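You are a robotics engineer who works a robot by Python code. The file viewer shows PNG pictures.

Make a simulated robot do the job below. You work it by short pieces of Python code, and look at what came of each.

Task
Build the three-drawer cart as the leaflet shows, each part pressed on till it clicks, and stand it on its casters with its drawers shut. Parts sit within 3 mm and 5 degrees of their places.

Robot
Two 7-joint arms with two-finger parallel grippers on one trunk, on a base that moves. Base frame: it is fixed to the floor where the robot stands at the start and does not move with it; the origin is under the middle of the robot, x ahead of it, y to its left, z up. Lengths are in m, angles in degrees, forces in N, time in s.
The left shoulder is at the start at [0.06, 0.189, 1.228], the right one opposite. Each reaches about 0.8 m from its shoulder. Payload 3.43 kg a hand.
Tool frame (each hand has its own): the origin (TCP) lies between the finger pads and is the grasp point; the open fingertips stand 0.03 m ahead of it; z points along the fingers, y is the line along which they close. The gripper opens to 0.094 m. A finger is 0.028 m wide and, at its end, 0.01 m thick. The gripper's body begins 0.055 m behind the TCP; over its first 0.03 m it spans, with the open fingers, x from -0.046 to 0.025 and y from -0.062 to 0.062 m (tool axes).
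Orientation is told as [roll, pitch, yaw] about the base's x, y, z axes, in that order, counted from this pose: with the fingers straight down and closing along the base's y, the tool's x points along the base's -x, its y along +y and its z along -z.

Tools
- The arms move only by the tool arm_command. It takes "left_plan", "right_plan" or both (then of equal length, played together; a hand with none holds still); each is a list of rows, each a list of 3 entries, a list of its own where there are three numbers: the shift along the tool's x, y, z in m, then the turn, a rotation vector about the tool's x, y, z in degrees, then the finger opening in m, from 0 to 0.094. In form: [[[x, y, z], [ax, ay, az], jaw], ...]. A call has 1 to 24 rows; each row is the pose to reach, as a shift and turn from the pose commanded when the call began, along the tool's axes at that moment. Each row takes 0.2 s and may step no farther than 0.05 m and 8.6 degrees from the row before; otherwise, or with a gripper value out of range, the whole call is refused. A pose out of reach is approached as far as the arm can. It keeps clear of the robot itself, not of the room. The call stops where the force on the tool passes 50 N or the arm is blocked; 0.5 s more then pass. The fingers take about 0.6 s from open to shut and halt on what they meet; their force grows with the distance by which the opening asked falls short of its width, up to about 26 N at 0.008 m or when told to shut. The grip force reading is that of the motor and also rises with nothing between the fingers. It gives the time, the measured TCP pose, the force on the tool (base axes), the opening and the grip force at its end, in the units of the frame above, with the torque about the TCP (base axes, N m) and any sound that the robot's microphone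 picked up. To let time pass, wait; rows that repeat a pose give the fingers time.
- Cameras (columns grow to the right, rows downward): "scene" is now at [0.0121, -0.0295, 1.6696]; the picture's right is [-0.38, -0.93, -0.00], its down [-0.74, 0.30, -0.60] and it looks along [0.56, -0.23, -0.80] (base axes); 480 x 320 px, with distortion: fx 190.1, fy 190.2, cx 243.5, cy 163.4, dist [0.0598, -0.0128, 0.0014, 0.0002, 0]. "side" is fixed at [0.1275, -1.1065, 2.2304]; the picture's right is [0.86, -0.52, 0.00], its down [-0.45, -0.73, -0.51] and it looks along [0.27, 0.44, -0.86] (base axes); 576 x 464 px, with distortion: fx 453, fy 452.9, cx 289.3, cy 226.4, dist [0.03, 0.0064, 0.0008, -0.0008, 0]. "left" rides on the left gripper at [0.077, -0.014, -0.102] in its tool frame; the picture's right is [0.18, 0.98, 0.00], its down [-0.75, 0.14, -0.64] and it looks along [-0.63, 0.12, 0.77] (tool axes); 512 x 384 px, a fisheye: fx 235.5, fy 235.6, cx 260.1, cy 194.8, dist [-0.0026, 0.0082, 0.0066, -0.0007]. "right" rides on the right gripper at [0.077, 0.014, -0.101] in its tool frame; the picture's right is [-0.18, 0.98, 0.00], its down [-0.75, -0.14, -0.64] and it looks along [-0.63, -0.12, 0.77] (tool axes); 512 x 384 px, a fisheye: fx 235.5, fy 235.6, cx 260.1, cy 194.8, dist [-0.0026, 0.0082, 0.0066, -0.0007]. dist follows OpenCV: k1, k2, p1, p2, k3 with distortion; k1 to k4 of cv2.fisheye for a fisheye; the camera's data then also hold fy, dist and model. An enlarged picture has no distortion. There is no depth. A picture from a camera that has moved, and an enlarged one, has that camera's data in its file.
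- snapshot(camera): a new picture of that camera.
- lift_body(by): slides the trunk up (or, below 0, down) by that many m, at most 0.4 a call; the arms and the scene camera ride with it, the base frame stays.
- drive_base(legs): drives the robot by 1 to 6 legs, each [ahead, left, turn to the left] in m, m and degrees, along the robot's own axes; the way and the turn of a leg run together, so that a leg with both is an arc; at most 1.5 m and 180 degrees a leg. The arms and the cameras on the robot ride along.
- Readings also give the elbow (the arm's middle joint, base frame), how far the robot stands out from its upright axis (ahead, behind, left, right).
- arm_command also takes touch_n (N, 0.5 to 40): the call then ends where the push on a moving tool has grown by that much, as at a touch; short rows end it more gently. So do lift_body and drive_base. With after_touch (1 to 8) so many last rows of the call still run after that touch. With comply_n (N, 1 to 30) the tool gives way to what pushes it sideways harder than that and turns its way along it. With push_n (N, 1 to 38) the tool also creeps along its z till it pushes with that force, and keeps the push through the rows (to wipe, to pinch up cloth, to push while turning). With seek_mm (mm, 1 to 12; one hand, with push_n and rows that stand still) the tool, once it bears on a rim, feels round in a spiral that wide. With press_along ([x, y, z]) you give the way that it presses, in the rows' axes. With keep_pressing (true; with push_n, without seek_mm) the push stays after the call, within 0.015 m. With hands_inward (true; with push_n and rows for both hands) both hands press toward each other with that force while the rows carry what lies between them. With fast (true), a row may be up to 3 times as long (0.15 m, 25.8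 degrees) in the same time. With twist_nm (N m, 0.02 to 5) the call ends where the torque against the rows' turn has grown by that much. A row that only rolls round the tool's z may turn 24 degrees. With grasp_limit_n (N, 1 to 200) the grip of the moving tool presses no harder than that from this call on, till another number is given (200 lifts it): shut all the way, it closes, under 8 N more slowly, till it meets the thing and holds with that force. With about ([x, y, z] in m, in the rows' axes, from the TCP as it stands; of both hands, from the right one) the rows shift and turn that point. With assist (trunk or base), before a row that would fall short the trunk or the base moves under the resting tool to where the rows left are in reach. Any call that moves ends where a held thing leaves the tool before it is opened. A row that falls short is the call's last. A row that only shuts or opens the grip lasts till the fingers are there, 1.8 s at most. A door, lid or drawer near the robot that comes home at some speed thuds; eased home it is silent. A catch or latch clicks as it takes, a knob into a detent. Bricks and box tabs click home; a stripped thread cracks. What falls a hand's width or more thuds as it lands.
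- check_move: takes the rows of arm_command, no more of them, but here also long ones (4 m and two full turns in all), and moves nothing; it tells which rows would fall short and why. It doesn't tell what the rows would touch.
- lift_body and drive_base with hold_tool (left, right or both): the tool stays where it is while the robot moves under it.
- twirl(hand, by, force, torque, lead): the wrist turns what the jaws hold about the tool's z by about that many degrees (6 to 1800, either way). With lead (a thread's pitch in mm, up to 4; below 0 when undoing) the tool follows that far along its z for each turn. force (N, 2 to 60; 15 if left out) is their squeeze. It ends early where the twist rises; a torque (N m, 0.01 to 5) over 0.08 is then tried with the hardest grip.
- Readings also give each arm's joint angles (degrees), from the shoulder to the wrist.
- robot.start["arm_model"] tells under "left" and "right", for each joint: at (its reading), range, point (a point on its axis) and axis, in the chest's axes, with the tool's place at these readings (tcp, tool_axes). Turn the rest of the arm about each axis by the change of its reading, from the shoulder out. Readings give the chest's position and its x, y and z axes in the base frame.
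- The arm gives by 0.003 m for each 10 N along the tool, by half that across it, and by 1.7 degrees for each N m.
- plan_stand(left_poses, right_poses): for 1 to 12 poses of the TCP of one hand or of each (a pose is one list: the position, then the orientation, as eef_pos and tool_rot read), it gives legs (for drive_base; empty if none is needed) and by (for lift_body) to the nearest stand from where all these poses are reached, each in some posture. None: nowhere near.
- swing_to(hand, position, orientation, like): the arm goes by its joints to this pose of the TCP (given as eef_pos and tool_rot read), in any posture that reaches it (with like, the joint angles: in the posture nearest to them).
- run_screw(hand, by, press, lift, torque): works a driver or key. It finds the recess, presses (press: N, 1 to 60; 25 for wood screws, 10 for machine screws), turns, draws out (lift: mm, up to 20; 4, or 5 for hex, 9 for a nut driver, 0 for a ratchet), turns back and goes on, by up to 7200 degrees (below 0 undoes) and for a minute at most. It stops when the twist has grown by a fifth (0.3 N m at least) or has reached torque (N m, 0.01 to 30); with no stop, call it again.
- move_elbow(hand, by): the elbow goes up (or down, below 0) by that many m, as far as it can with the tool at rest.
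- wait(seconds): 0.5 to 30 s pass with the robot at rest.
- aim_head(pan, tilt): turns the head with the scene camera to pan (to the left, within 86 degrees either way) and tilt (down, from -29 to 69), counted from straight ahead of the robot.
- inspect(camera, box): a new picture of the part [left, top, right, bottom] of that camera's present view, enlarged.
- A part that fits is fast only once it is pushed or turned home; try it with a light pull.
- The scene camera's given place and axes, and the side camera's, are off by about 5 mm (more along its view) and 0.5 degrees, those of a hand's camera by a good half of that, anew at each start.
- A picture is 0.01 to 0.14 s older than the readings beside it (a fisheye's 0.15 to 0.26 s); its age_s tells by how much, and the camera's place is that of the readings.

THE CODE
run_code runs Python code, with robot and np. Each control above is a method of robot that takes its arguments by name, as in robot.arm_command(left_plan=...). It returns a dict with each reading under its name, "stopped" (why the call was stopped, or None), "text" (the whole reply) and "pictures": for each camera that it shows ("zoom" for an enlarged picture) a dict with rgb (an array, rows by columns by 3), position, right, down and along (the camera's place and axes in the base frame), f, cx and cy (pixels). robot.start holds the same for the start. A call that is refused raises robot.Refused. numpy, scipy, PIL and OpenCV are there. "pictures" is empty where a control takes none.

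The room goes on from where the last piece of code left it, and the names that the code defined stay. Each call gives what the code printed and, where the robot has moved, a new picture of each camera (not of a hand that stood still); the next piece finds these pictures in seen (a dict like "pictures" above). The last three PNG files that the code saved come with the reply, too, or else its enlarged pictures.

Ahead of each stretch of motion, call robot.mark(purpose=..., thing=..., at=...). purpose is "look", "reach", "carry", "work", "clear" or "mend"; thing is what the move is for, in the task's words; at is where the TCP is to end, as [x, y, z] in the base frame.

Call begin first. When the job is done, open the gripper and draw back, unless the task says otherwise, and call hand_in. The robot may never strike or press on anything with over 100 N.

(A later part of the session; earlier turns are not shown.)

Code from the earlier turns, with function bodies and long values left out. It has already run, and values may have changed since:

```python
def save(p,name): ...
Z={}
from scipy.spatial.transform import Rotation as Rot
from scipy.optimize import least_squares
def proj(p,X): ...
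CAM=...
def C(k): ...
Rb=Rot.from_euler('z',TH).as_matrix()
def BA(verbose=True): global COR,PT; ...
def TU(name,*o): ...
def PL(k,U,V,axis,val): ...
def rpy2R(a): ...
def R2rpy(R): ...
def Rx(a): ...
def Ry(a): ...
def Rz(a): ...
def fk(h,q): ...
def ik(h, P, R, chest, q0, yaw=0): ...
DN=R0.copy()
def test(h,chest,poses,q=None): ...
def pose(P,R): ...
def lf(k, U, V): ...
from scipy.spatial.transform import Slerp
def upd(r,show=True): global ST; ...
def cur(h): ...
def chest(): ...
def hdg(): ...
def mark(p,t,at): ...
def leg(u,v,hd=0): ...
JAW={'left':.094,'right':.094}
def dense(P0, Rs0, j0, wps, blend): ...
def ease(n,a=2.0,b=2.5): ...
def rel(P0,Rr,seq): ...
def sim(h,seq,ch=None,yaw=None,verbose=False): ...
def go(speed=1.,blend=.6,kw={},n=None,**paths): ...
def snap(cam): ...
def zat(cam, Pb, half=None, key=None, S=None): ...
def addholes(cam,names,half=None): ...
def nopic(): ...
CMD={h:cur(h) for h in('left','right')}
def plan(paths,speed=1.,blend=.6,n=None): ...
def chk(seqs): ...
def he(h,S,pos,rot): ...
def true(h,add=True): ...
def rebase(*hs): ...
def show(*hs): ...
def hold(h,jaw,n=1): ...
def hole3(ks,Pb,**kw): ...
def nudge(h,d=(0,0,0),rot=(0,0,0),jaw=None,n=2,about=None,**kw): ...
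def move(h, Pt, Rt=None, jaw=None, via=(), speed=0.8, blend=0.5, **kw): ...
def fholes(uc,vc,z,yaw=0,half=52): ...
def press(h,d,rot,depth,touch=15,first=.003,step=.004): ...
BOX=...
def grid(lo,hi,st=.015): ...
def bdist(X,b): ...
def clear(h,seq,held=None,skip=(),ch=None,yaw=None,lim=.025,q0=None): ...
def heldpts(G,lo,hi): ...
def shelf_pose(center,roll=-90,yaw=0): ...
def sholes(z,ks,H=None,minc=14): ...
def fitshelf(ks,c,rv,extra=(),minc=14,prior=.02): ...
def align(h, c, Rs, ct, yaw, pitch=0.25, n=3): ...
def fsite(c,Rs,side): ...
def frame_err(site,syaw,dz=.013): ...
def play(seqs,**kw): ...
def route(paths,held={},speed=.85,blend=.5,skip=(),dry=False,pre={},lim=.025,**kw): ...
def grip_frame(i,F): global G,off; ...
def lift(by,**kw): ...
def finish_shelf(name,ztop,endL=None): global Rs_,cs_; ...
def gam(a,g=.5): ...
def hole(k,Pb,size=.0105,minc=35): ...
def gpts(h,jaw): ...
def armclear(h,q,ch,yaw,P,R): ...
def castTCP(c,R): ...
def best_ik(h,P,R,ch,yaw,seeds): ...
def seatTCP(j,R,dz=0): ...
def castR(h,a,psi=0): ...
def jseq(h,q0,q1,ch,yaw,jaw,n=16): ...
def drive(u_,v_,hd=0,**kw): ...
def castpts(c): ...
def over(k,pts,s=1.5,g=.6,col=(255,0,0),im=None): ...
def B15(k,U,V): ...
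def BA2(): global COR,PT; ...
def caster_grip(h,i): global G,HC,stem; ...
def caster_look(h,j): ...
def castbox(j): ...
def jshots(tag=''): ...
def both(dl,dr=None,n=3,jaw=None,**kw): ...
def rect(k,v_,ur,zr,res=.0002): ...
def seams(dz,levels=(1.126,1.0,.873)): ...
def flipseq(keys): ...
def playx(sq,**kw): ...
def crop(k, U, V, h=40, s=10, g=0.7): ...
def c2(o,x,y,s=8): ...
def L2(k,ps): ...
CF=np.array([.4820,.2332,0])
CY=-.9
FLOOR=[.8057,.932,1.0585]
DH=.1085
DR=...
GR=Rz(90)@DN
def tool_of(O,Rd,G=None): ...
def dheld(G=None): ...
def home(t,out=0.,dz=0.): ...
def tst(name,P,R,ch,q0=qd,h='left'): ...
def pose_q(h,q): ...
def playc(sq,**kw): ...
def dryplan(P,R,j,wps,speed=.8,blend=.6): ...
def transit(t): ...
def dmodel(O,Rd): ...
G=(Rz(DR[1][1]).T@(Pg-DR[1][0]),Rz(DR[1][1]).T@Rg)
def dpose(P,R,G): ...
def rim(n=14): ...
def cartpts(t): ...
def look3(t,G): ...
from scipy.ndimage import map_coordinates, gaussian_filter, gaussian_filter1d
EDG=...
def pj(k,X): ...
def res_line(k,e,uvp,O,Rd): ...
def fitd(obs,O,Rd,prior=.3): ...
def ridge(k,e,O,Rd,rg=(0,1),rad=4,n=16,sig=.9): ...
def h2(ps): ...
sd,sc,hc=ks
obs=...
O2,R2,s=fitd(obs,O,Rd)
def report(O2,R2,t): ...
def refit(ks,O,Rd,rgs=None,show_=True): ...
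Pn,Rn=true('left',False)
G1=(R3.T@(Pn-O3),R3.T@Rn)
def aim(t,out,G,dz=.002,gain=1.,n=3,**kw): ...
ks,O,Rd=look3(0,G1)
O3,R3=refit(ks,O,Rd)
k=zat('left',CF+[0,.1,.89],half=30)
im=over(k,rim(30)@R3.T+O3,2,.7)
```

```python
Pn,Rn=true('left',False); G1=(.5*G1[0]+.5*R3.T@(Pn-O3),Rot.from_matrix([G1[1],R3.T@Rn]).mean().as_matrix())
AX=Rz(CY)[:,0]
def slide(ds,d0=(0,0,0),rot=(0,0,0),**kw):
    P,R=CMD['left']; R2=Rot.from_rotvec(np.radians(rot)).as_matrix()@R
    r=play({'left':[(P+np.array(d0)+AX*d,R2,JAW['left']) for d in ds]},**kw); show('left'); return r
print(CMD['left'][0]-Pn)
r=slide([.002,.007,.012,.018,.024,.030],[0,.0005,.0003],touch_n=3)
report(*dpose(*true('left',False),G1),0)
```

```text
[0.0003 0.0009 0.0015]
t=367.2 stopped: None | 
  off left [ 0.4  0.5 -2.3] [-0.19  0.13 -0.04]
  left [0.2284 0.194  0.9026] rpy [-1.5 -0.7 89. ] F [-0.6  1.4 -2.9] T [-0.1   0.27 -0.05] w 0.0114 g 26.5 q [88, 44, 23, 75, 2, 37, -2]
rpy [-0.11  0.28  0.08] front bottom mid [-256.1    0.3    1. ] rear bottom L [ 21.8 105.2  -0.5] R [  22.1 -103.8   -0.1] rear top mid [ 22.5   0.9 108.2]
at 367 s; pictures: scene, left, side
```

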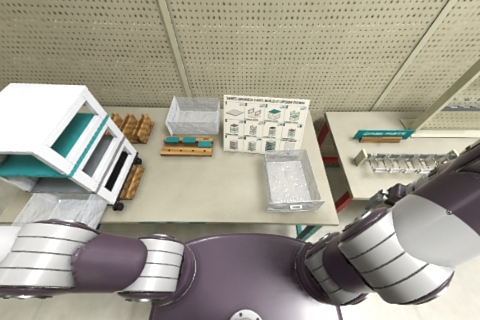

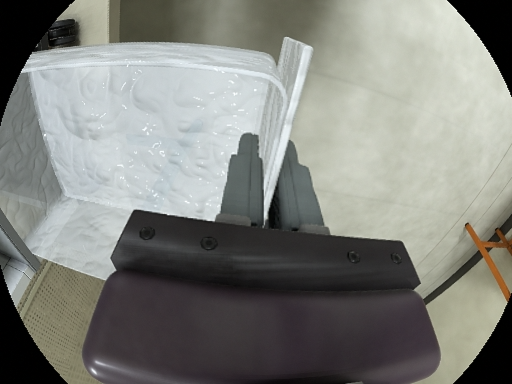

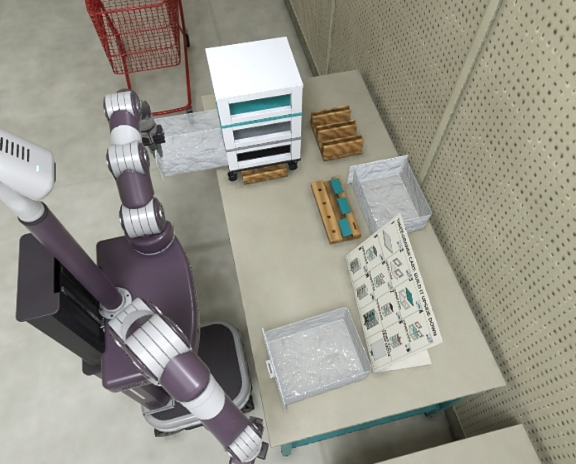

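```python
ds=np.linspace(0,.171,10)[1:]
P,R=CMD['left']; sq={'left':[(P+AX*d+[0,0,.0003],R,0.) for d in ds]}
clear('left',sq['left'],lim=.04); chk(sq)
r=play(sq,touch_n=6); show('left'); report(*dpose(*true('left',False),G1),0)
```

```text
clear left 9 rows; ik 0.0 end q [67. 51. 19. 67.  2. 42. 20.] min|q6| 37.0 max dq 2.0 {('body', 'cart'): (0.029, 8), ('fore', 'cart'): (0.04, 8)}
 check: every row is in reach
t=375.1 stopped: None | 
  off left [0.3 1.2 1.7] [-0.14 -0.18 -0.1 ]
  left [0.3994 0.1922 0.9062] rpy [-1.7 -0.7 88.9] F [ 0.1 -0.1 -3.7] T [-0.24  0.41 -0.03] w 0.0116 g 26.0 q [68, 50, 19, 67, 2, 42, 19]
rpy [-0.11  0.    0.01] front bottom mid [-84.5   1.2   4.6] rear bottom L [193.4 105.8   4.4] R [ 193.5 -103.2    4.8] rear top mid [193.5   1.5 113.1]
at 375 s; pictures: scene, left, side
```

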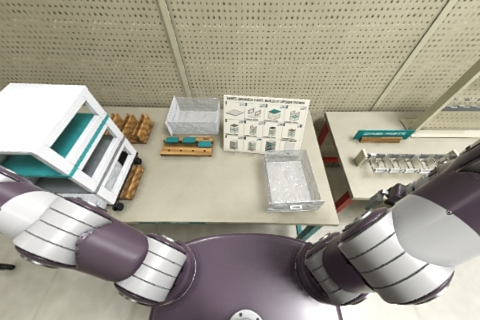

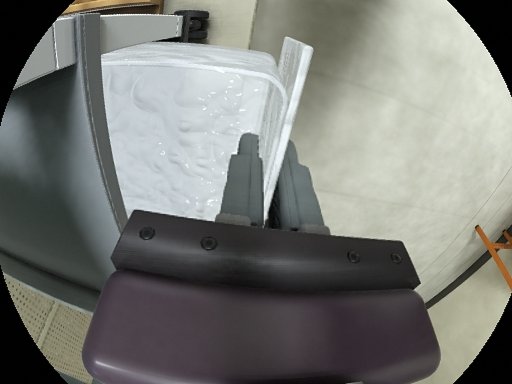

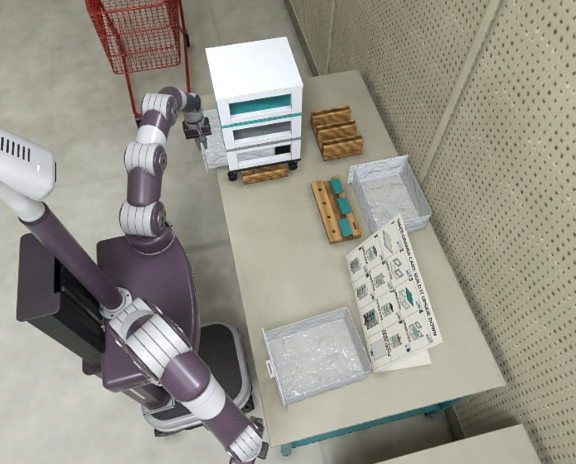

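```python
P,R=CMD['left']
r=play({'left':[(P-[0,0,.0032],R,0.),(P-[0,0,.0032],R,.03)]}); show('left')
Rp=Rz(CY)@Rx(9)@Ry(-8)@GR; JP=.08
def pushpose(t,out): return home(t,out)+Rz(CY)@[-.0175,0,-.040]-Rp@[0,-(JP/2+.010),.029]
def loop(t,out):
    P,R=CMD['left']; S0=pushpose(t,out+.014)
    return [(P+[0,0,.066],R,.03),(S0+[-.004,-.008,.066],Rp,JP),(S0,Rp,JP)]
BOX['dout']=(home(0,.085)+[-.018,-.03,-.05],home(0,.085)+[0,.03,-.03]); BOX['dpl']=(home(0,.085)+[-.003,-.12,-DH],home(0,.085)+[.004,.12,0])
sq=route({'left':loop(0,.085)},speed=.6,blend=.35,dry=True,lim=.03)
for P,R,j in sq['left']:
    X=np.vstack(list(gpts('left',j).values()))@R.T+P; print(P.round(3),round(j,3),bdist(X,BOX['dpl']).min().round(3),bdist(X,BOX['dout']).min().round(3))
tst('end',pushpose(0,-.003),Rp,chest())
```

```text
t=375.8 stopped: None | 
  off left [-1.5  0.8  0.6] [-0.12  0.12  0.1 ]
  left [0.3977 0.1921 0.9024] rpy [-1.5 -0.7 89.1] F [-0.2  0.2 -0.6] T [-0.02  0.    0.  ] w 0.0305 g 0.1 q [68, 51, 19, 67, 2, 42, 19]
 clear left 10 rows; ik 0.0 end q [80. 48. 23. 69. 13. 30. -4.] min|q6| 30.0 max dq 6.0 {('finger', 'dout'): (0.001, 0), ('finger', 'dpl'): (0.009, 0), ('body', 'cart'): (0.029, 0)}
 check: every row is in reach
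[0.399 0.192 0.915] 0.03 0.009 0.001
[0.399 0.192 0.942] 0.03 0.009 0.027
[0.394 0.193 0.963] 0.03 0.021 0.049
[0.374 0.201 0.966] 0.044 0.023 0.054
[0.349 0.209 0.965] 0.057 0.023 0.052
[0.325 0.218 0.963] 0.071 0.031 0.053
[0.31  0.225 0.952] 0.08 0.033 0.046
[0.31  0.229 0.927] 0.08 0.03 0.024
[0.311 0.231 0.906] 0.08 0.027 0.014
[0.312 0.232 0.896] 0.08 0.026 0.013
end            [0.414 0.231 0.896] q [70. 56. 13. 68.  9. 32. 12.] err 0.0
at 376 s; pictures: scene, left, side
```

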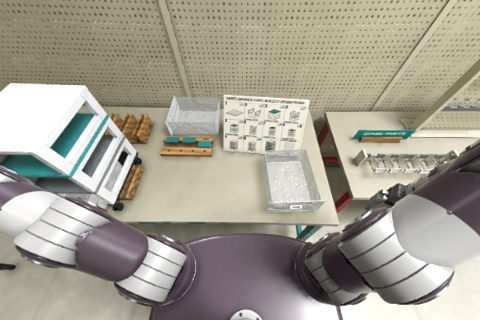

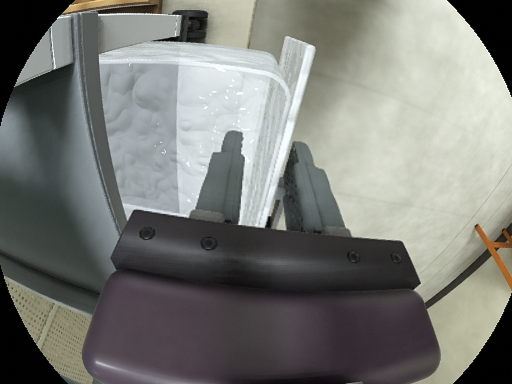

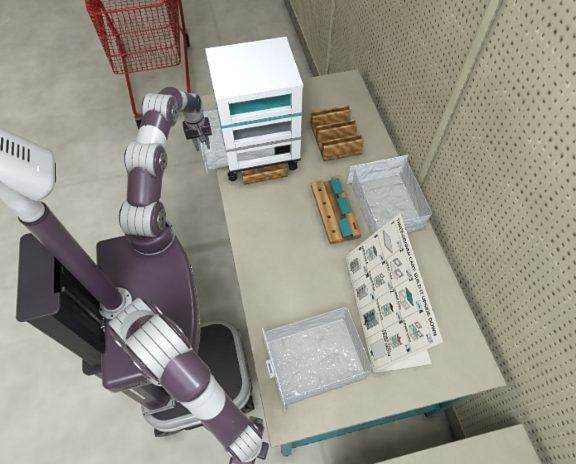

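```python
mark('work','first drawer: push it shut',pushpose(0,0))
r=play(sq); show('left')
P,R=CMD['left']; Pe=pushpose(0,-.004)
r=play({'left':[(P+(Pe-P)*f,Rp,JP) for f in(.2,.4,.6,.78,.88,.94,.97,1.)]},touch_n=4.5); show('left'); print(true('left',False)[0]-pushpose(0,0))
k=zat('side',CF+[0,-.08,.87],half=30); save(over(k,cartpts(0),2,1.,col=(0,0,255)),'a.png')
k=zat('left',CF+[0,-.03,.89],half=130); save(over(k,cartpts(0),2,.8,col=(0,0,255)),'b.png')
```

```text
t=378.2 stopped: None | 
  off left [-1.8 -1.   0.8] [0.14 0.03 0.25]
  left [0.3101 0.2315 0.8965] rpy [-8.  -9.1 89.3] F [-0.3 -0.1  0.3] T [-0.    0.01 -0.03] w 0.08 g 0.0 q [81, 47, 24, 70, 13, 30, -4]
t=383.0 stopped: None | 
  off left [-1.  -1.4 -0.2] [0.24 0.08 0.14]
  left [0.4139 0.2294 0.8955] rpy [-7.9 -9.2 89.2] F [-2.   0.6 -0.7] T [-0.02  0.03  0.03] w 0.0796 g 0.1 q [69, 53, 20, 64, 8, 33, 13]
[ 0.003  -0.0015 -0.0002]
at 383 s; pictures: scene, left, side, a.png, b.png
```

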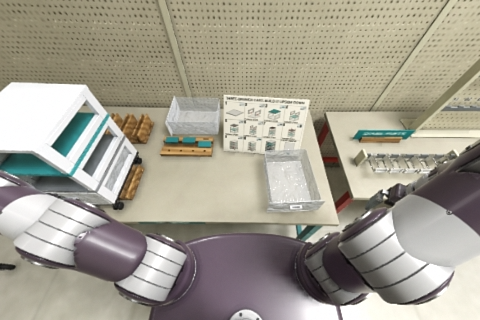

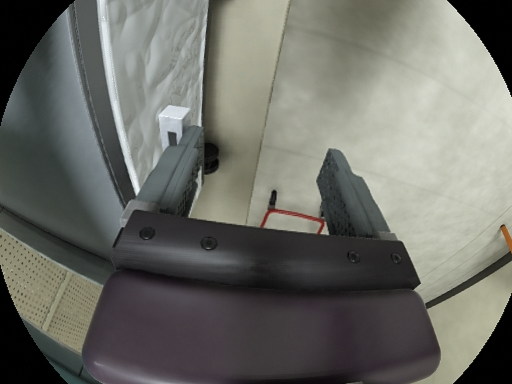

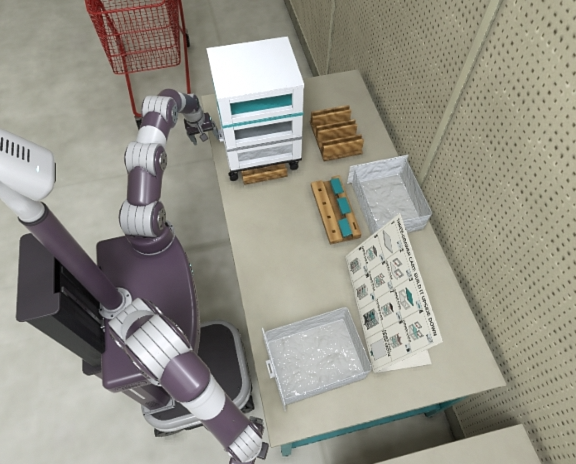

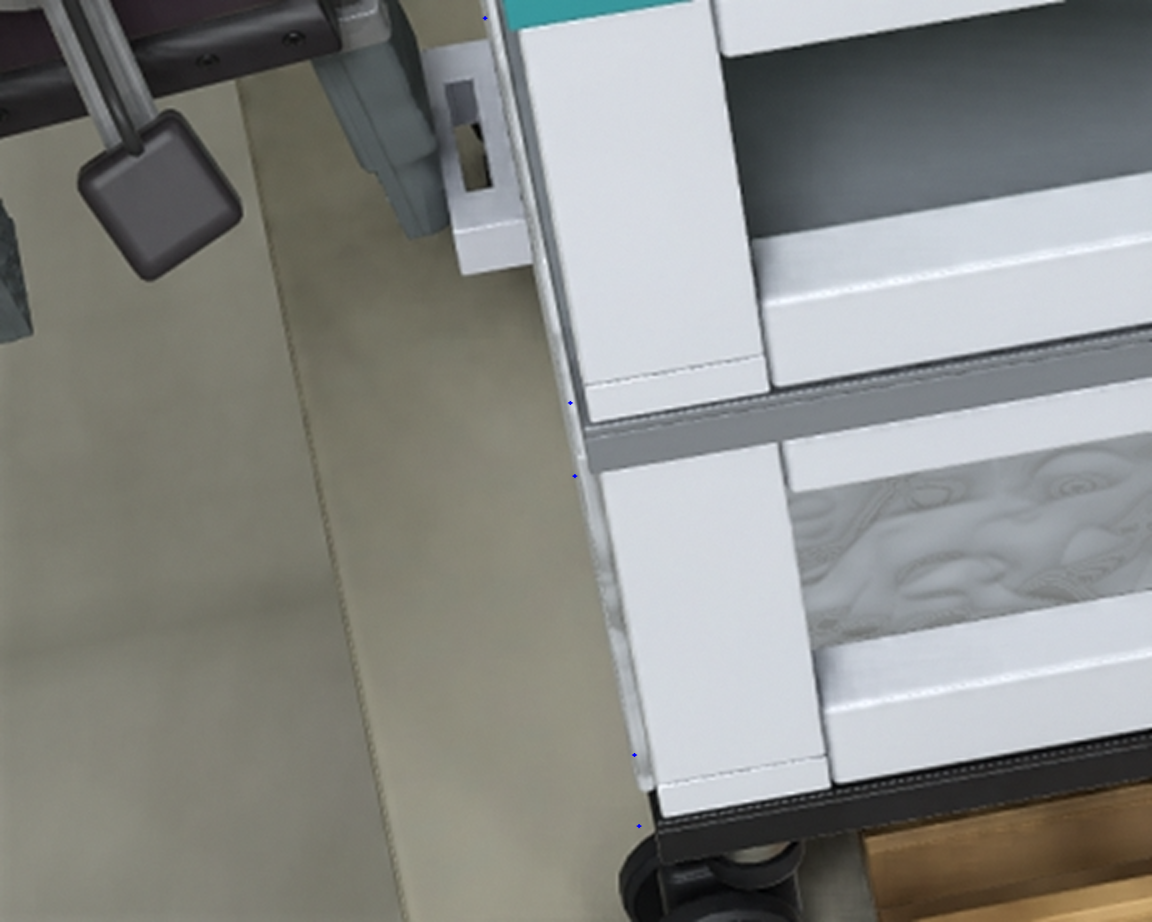

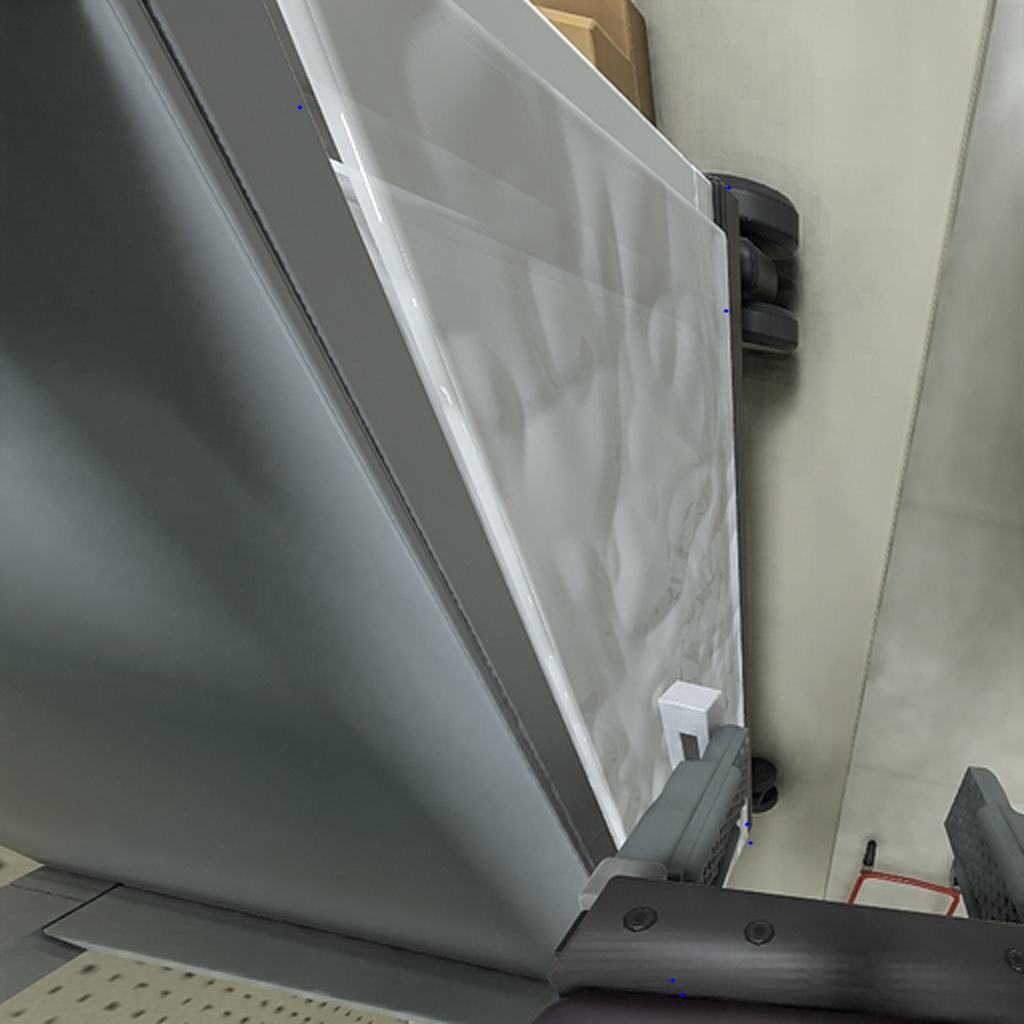

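```python
BOX.pop('dout'); BOX.pop('dpl'); BOX['lugs']=([.464,.20,.86],[.485,.265,.89])
P2,R2_=tool_of(DR[2][0],Rz(DR[2][1]),(np.array([.002,-.047,-.014]),GR))
P,R=CMD['left']
paths={'left':[(P+[-.045,-.03,.03],Rp,.07),(np.array([.385,-.02,.99]),GR,.05),(np.array([.49,-.22,.99]),GR,.04),(P2+[0,.03,.10],R2_,.034),(P2+[0,0,.06],R2_,.034),(P2,R2_,.034)]}
sq=route(paths,speed=.9,blend=.6,skip=['d2'],dry=True,lim=.04)
```

```text
clear left 28 rows; ik 0.0 end q [-60.  69.  13.  52.   0.  46. 153.] min|q6| 23.0 max dq 9.0 {('finger', 'cart'): (0.026, 0), ('finger', 'lugs'): (0.012, 0), ('body', 'cart'): (0.035, 0)}
 check: every row is in reach
at 383 s; pictures: scene, side
```

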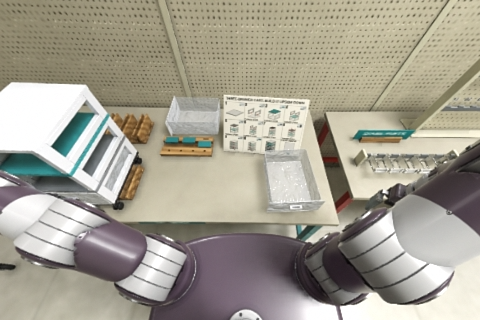

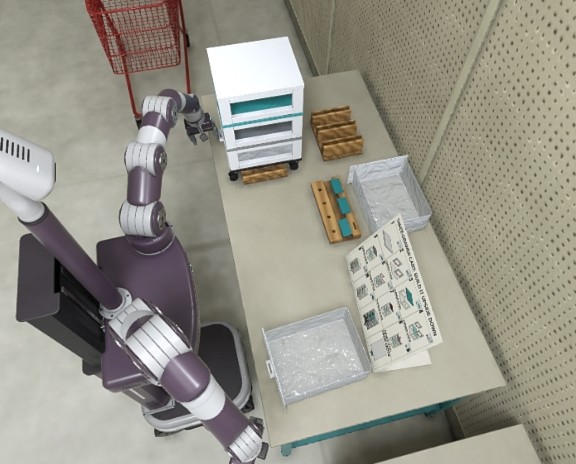

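```python
mark('reach','second drawer',P2)
r=play(sq); show('left')
a=zat('left',P2,half=130); save(over(a,rim()@Rz(DR[2][1]).T+DR[2][0],2,.9),'a.png')
f2=zat('side',[.55,.17,.97],half=78); save(over(f2,cartpts(0)+cartpts(2),2,.9),'b.png')
f1=zat('scene',[.485,.23,.99],half=56); save(over(f1,cartpts(0)+cartpts(1)+cartpts(2),2,.9),'c.png')
```

```text
t=386.9 stopped: None | 
  off left [ 1.5  0.9 -1.6] [ 0.11 -0.03 -0.21]
t=390.5 stopped: None | 
  off left [ 1.7 -1.1 -0.8] [0.04 0.19 0.19]
  left [ 0.4879 -0.7241  0.8347] rpy [ 0.2 -0.1 94.3] F [0.6 0.6 0.2] T [-0.03  0.   -0.01] w 0.0337 g 0.1 q [-59, 68, 15, 51, 0, 46, 153]
at 391 s; pictures: scene, left, side, a.png, b.png, c.png
```

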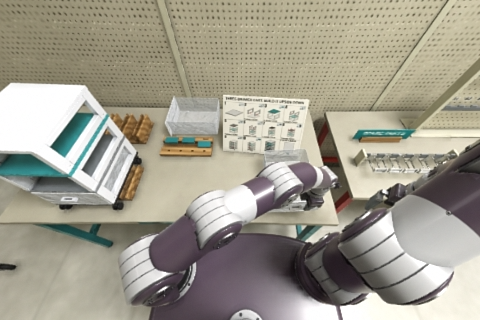

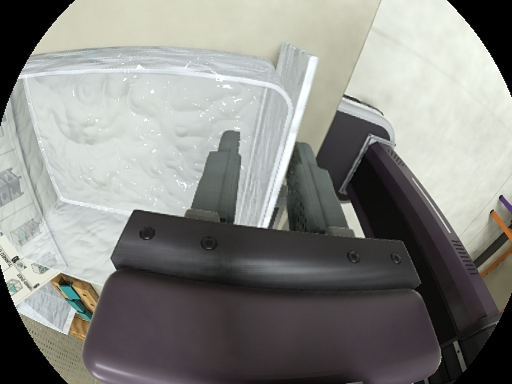

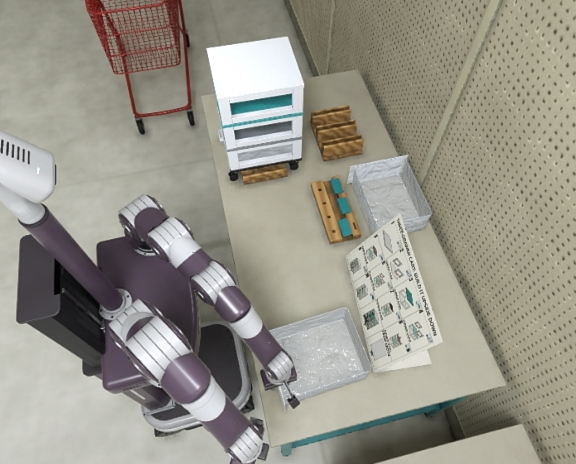

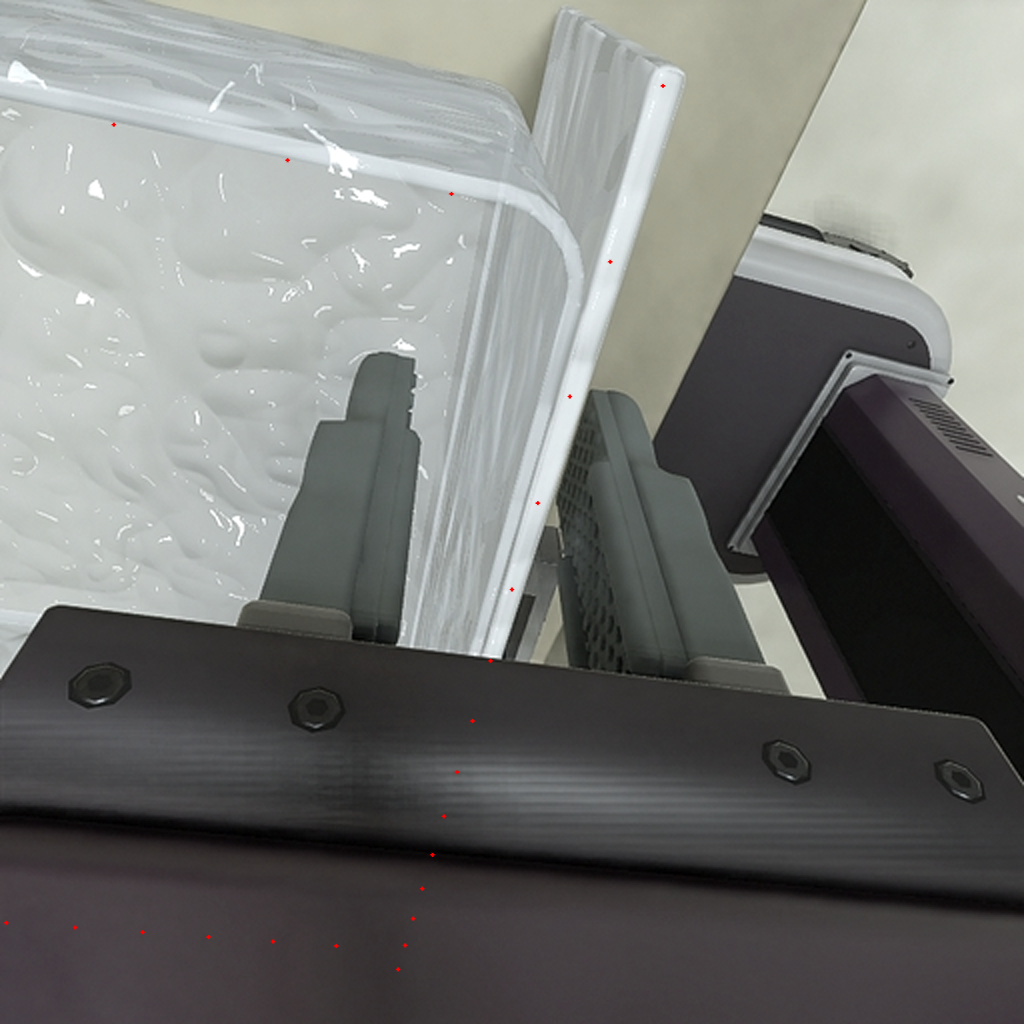

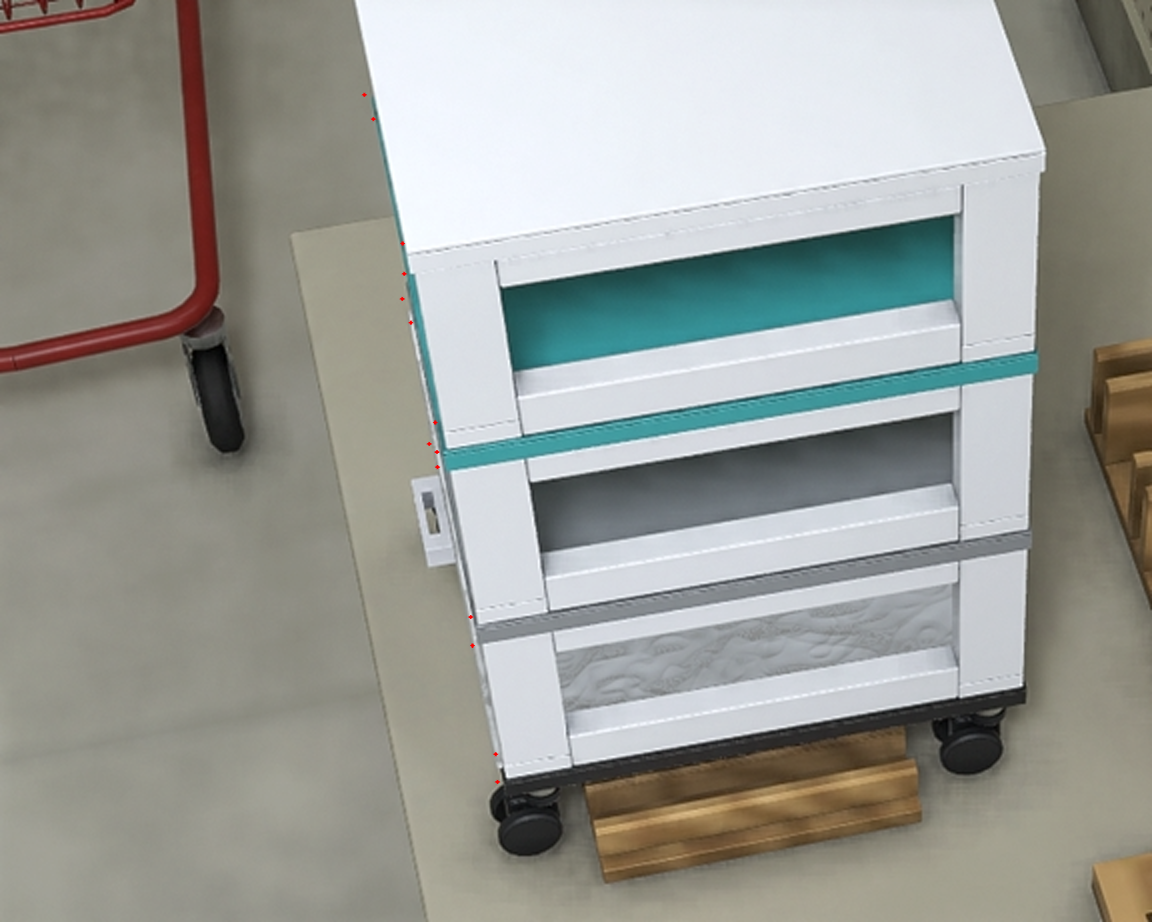

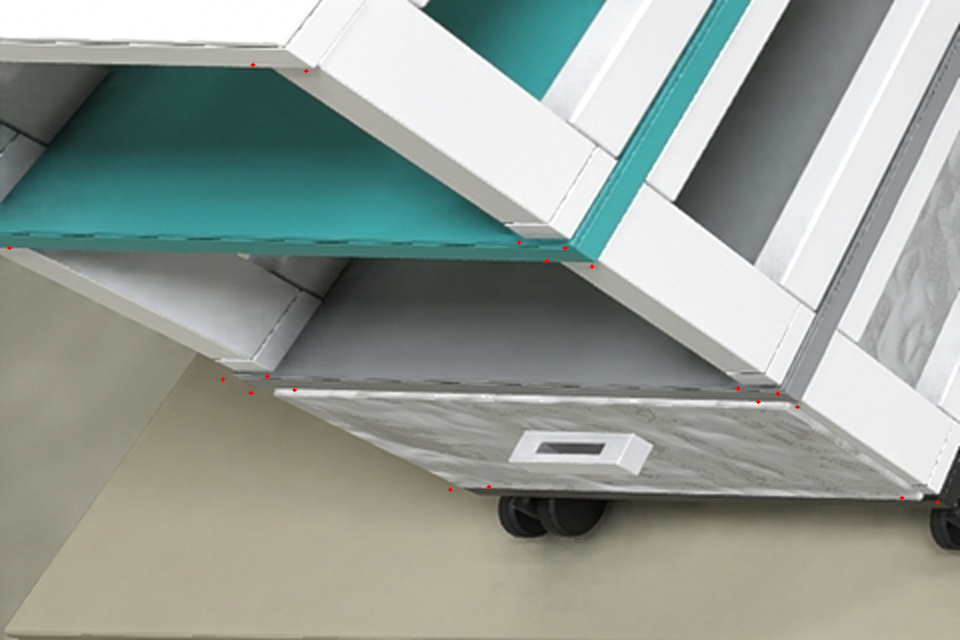

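```python
old=np.array([[0.4796,0.1047],[0.7671,0.1008],[0.4797,0.108],[0.768,0.1025],[0.4806,0.1076],[0.768,0.1023],[0.4806,0.1084],[0.7678,0.1031]])
new=np.array([PL(f2,*p,2,z)[:2] for p,z in zip([(409,254),(1045,152),(444,450),(1038,352),(478,626),(1031,531),(505,779),(1025,687)],[1.184,1.184,1.0585,1.0585,.932,.932,.8057,.8057])])
print(((new-old)*1000).round(1)); d=(new-old).mean(0); CF=CF+[d[0]-.0008,d[1],0]; print(CF)
BOX['cart']=([.483,.102,.742],[.778,.359,1.185]); BOX['lugs']=([.465,.20,.86],[.487,.265,.89])
P,R=CMD['left']; Pt=P+[-.0015,.0015,.0003]
r=play({'left':[(Pt,R,.02),(Pt,R,0.)]}); show('left')
Pg,Rg=true('left',False); Gm=(Rz(DR[2][1]).T@(Pg-DR[2][0]),Rz(DR[2][1]).T@Rg); print(Gm[0],R2rpy(Gm[1]))
G2=(Gm[0]+(G1[0]-G[0]),G1[1])
BOX.pop('d2')
mark('carry','second drawer',tool_of(home(1,.085),Rz(CY))[0])
r=lift(.13); show('left')
w=[(np.array([.49,-.50,1.04]),Rz(0)@GR,0.)]+transit(1)[:-1]+[(*tool_of(home(1,.302,.004),Rz(CY),G2),0.)]
sq=route({'left':w},held={'left':dheld(G2)},speed=.72,blend=.6,lim=.04,dry=True)
```

```text
[[4.1 0.9]
 [4.3 0.3]
 [3.9 0.3]
 [4.1 0.4]
 [4.1 0.3]
 [3.8 0.5]
 [3.9 0.4]
 [4.1 0.4]]
[0.4852 0.2336 0.    ]
t=391.2 stopped: None | 
  off left [ 1.3 -2.1 -1.4] [ 0.1  -0.11  0.07]
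  left [ 0.4865 -0.7239  0.8342] rpy [-0.1 -0.1 94.2] F [ 1.   0.2 -0.2] T [ 0.05 -0.15 -0.09] w 0.0115 g 25.6 q [-60, 67, 15, 52, 0, 45, 153]
[ 0.0022 -0.048  -0.0153] [-0.0642 -0.1055 90.1222]
t=393.3 stopped: None | 
  chest [ 0.1562 -0.4655  1.287 ]
  left [ 0.4859 -0.721   0.965 ] rpy [-0.  -0.  94.2] F [ 0.2 -1.3 -2.1] T [-0.15  0.26 -0.02] w 0.0115 g 25.8 q [-60, 67, 14, 54, 0, 45, 153]
 clear left 36 rows; ik 0.0 end q [93. 46. 20. 76.  3. 37. -8.] min|q6| 14.0 max dq 11.0 {('held', 'cart'): (0.019, 35)}
 check: every row is in reach
at 393 s; pictures: scene, right, left, side
```

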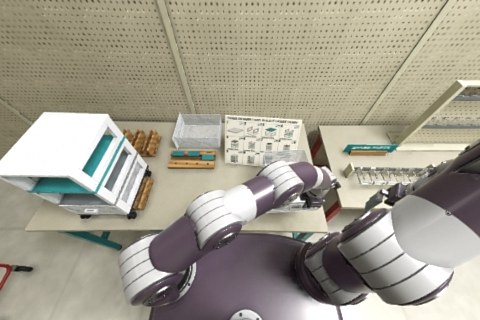

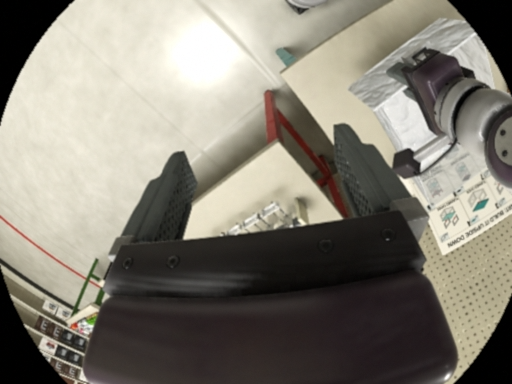

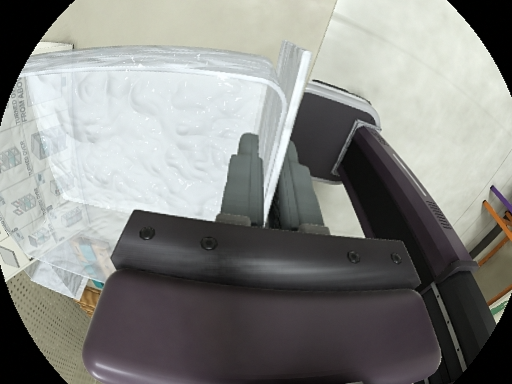

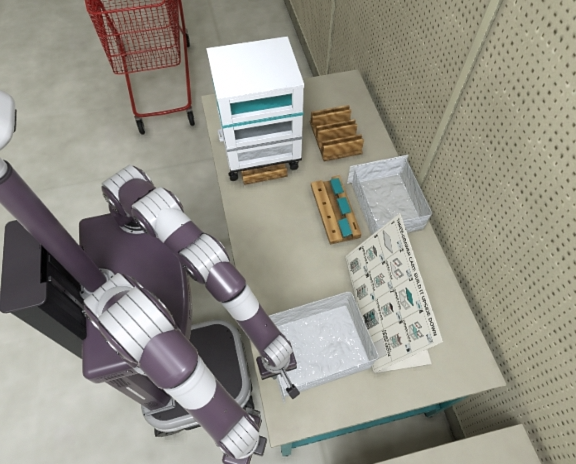

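```python
r=play(sq); show('left')
ks,O,Rd=look3(1,G2); report(O,Rd,1); O3,R3=refit(ks,O,Rd); O3,R3=refit(ks,O3,R3); report(O3,R3,1)
for k,nm in zip(ks,'abc'): im=over(k,rim()@R3.T+O3,2,1.2); save(over(k,cartpts(1),2,col=(0,0,255),im=im),nm+'.png')
```

```text
t=397.4 stopped: None | 
  off left [-0.3  1.8  0.3] [0.08 0.27 0.02]
t=402.2 stopped: None | 
  off left [-0.4 -1.1 -1.1] [-0.27 -0.02 -0.19]
  left [0.1833 0.1911 1.0296] rpy [-1.8 -0.5 88.7] F [ 1.3 -0.6 -2.4] T [-0.14  0.27  0.01] w 0.0115 g 25.8 q [93, 44, 23, 76, 3, 37, -8]
rpy [-0.27 -0.02 -0.19] front bottom mid [-302.2   -1.5    2.7] rear bottom L [-23.9 102.1   2.3] R [ -24.5 -106.9    3.3] rear top mid [-24.2  -1.9 111.3]
  fit [-1.66 -0.56 -1.13  0.06 -0.23 -0.1 ] {'sil': (-0.2, 0.2), 'sir': (-0.1, 0.2), 'sib': (-0.2, 0.2), 'scl': (0.7, 0.2), 'scr': (0.2, 0.4), 'scb': (-0.4, 0.2), 'lel': (0.2, 0.1), 'leb': (0.7, 0.1), 'ler': (-0.4, 0.5), 'lef': (2.3, 1.2)}
  fit [-0.13  0.13 -0.07  0.03 -0.01 -0.05] {'sil': (-0.2, 0.2), 'sir': (-0.2, 0.2), 'sib': (-0.0, 0.2), 'scl': (0.5, 0.3), 'scr': (0.3, 0.3), 'scb': (-0.5, 0.2), 'lel': (0.3, 0.1), 'leb': (0.8, 0.0), 'ler': (-0.1, 0.5), 'lef': (2.3, 1.1)}
rpy [-0.17 -0.27 -0.33] front bottom mid [-303.5   -1.8    1.5] rear bottom L [-24.9 101.1   2.5] R [ -26.1 -107.9    3.1] rear top mid [-26.   -3.  111.3]
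at 402 s; pictures: scene, left, side, a.png, b.png, c.png
```

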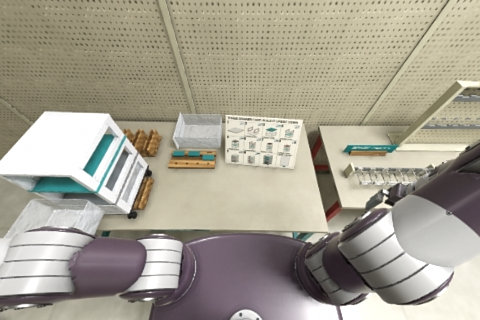

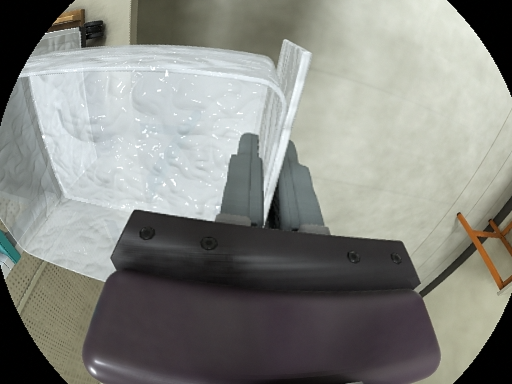

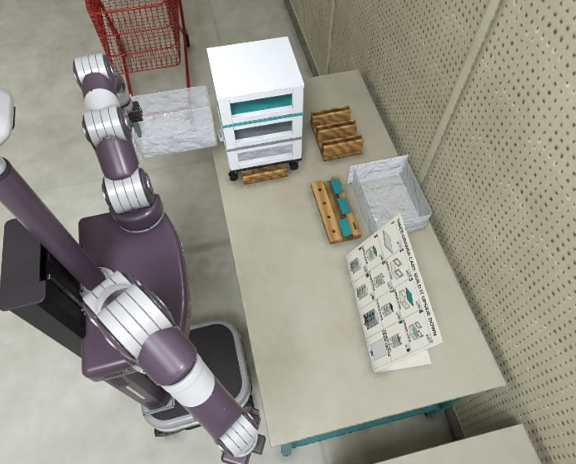

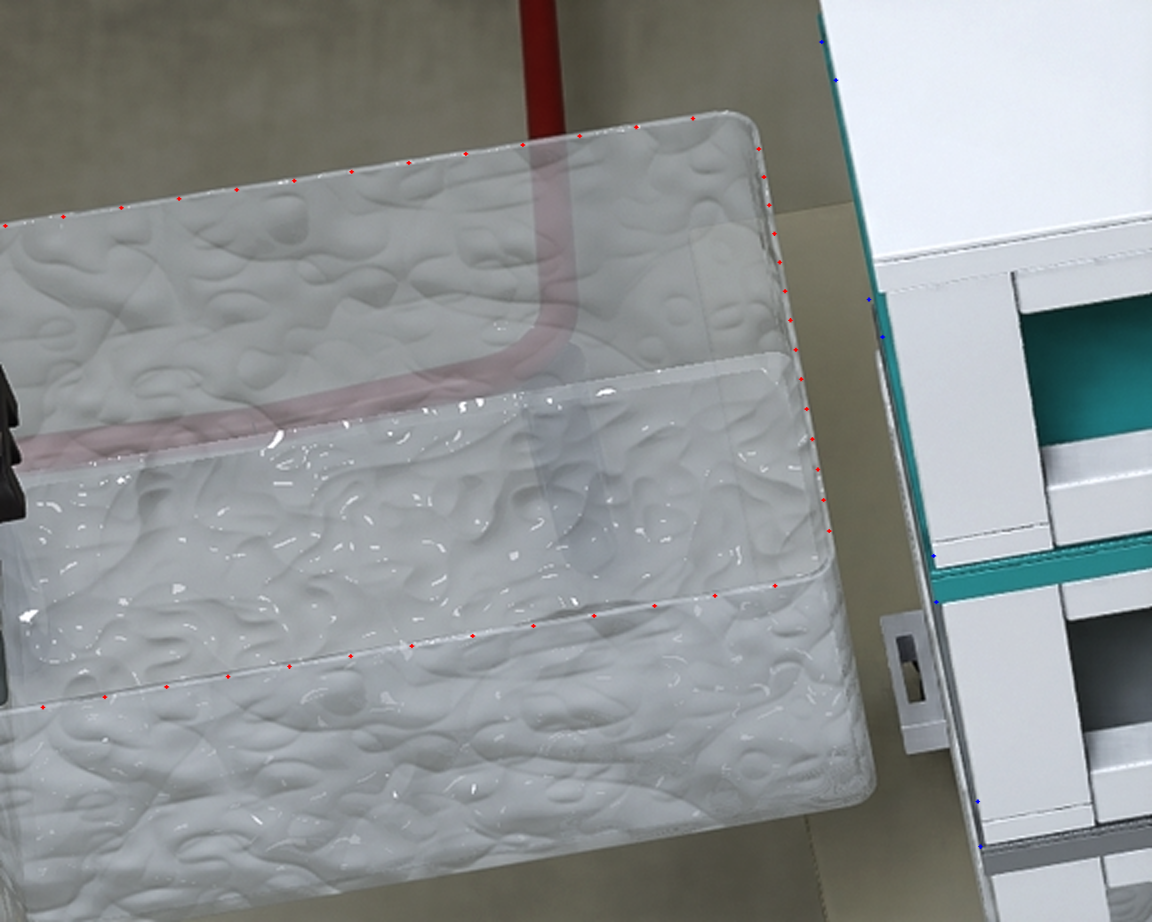

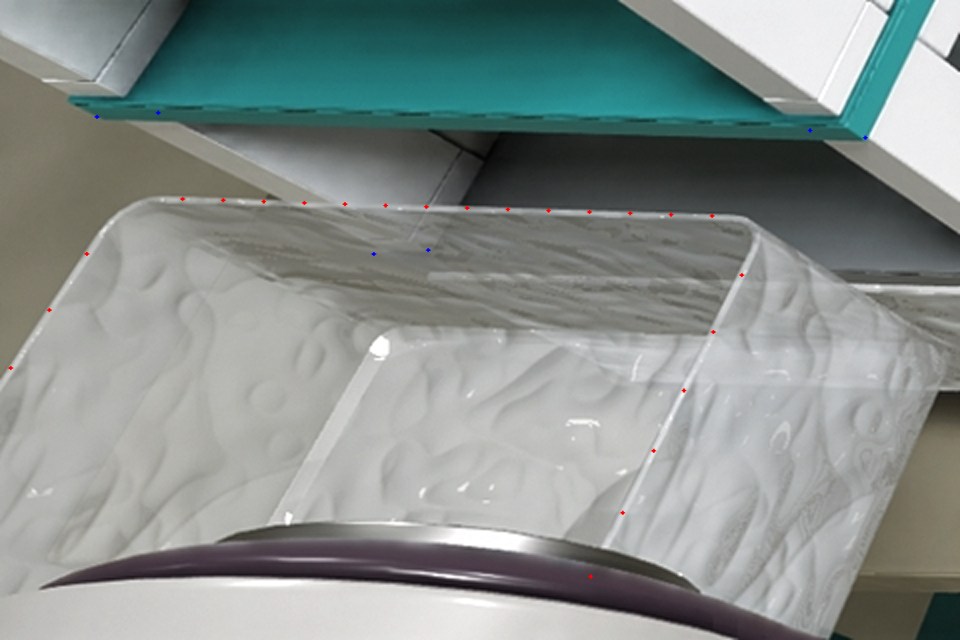

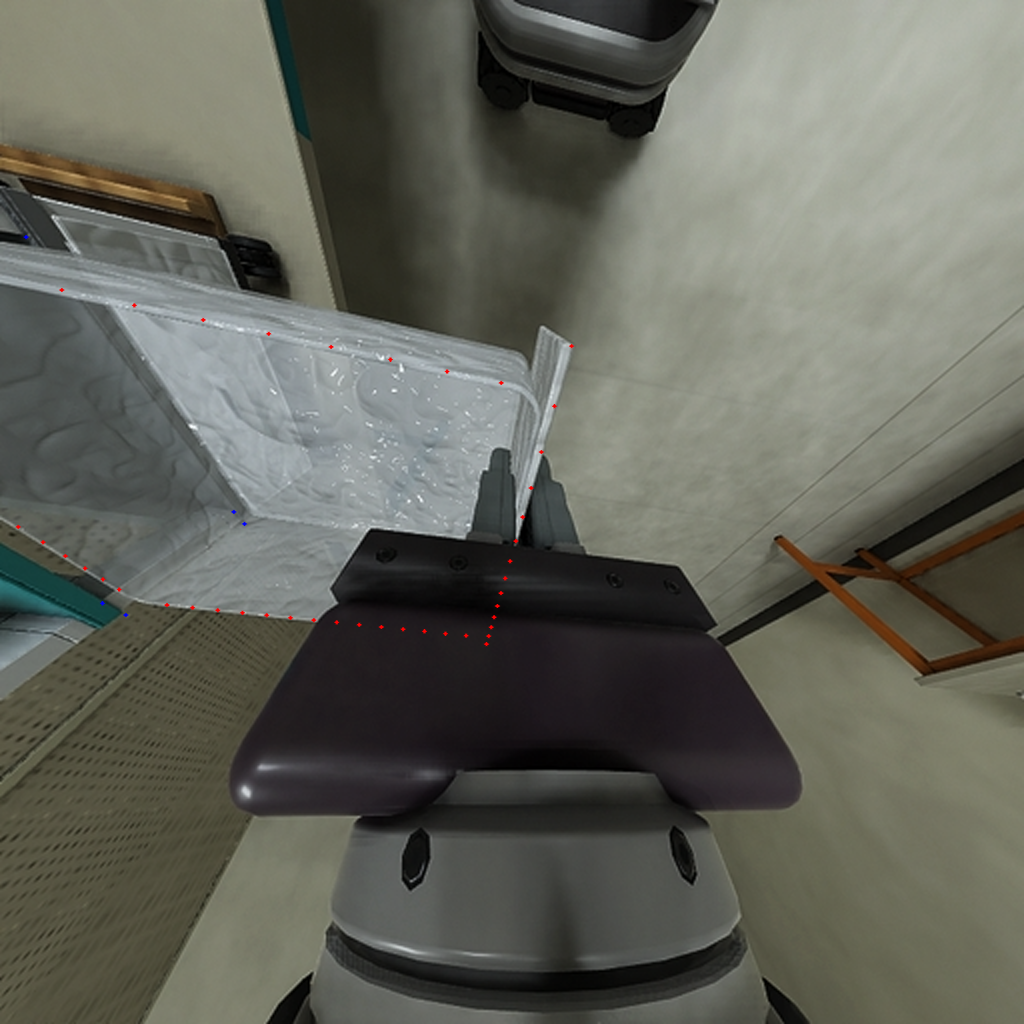

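```python
Pn,Rn=true('left',False); G2=(R3.T@(Pn-O3),R3.T@Rn); print(G2[0],R2rpy(G2[1]))
r=aim(1,.285,G2,dz=.002,gain=1.4)
ks,O,Rd=look3(1,G2); O3,R3=refit(ks,O,Rd); report(O3,R3,1); nopic()
```

```text
[ 0.003  -0.0458 -0.0126] [-1.5052 -0.7063 89.9221]
t=403.1 stopped: None | 
  off left [-0.4 -0.5 -1.4] [-0.07 -0.3   0.14]
  left [0.2023 0.1923 1.0291] rpy [-1.8 -0.8 89.3] F [ 0.6 -0.1 -2.6] T [-0.11  0.26 -0.02] w 0.0115 g 26.3 q [91, 44, 23, 76, 3, 36, -5]
rpy [ 0.06 -0.29  0.23] front bottom mid [-284.9    0.1    1.2] rear bottom L [ -7.4 105.7   2.7] R [  -6.5 -103.3    2.5] rear top mid [ -7.5   1.1 111.1]
  fit [ 0.46  0.28  0.32 -0.06  0.04  0.02] {'sil': (-0.2, 0.2), 'sir': (0.0, 0.2), 'sib': (0.0, 0.3), 'scl': (0.3, 0.2), 'scr': (-0.1, 0.3), 'scb': (-0.5, 0.3), 'lel': (0.4, 0.1), 'leb': (0.5, 0.0), 'ler': (0.4, 0.5), 'lef': (1.1, 1.1)}
rpy [ 0.01 -0.25  0.26] front bottom mid [-284.6    0.3    1.5] rear bottom L [ -7.  106.    2.8] R [  -6.1 -103.     2.7] rear top mid [ -7.1   1.5 111.2]
at 403 s; pictures: scene, left, side, a.png, b.png, c.png
```

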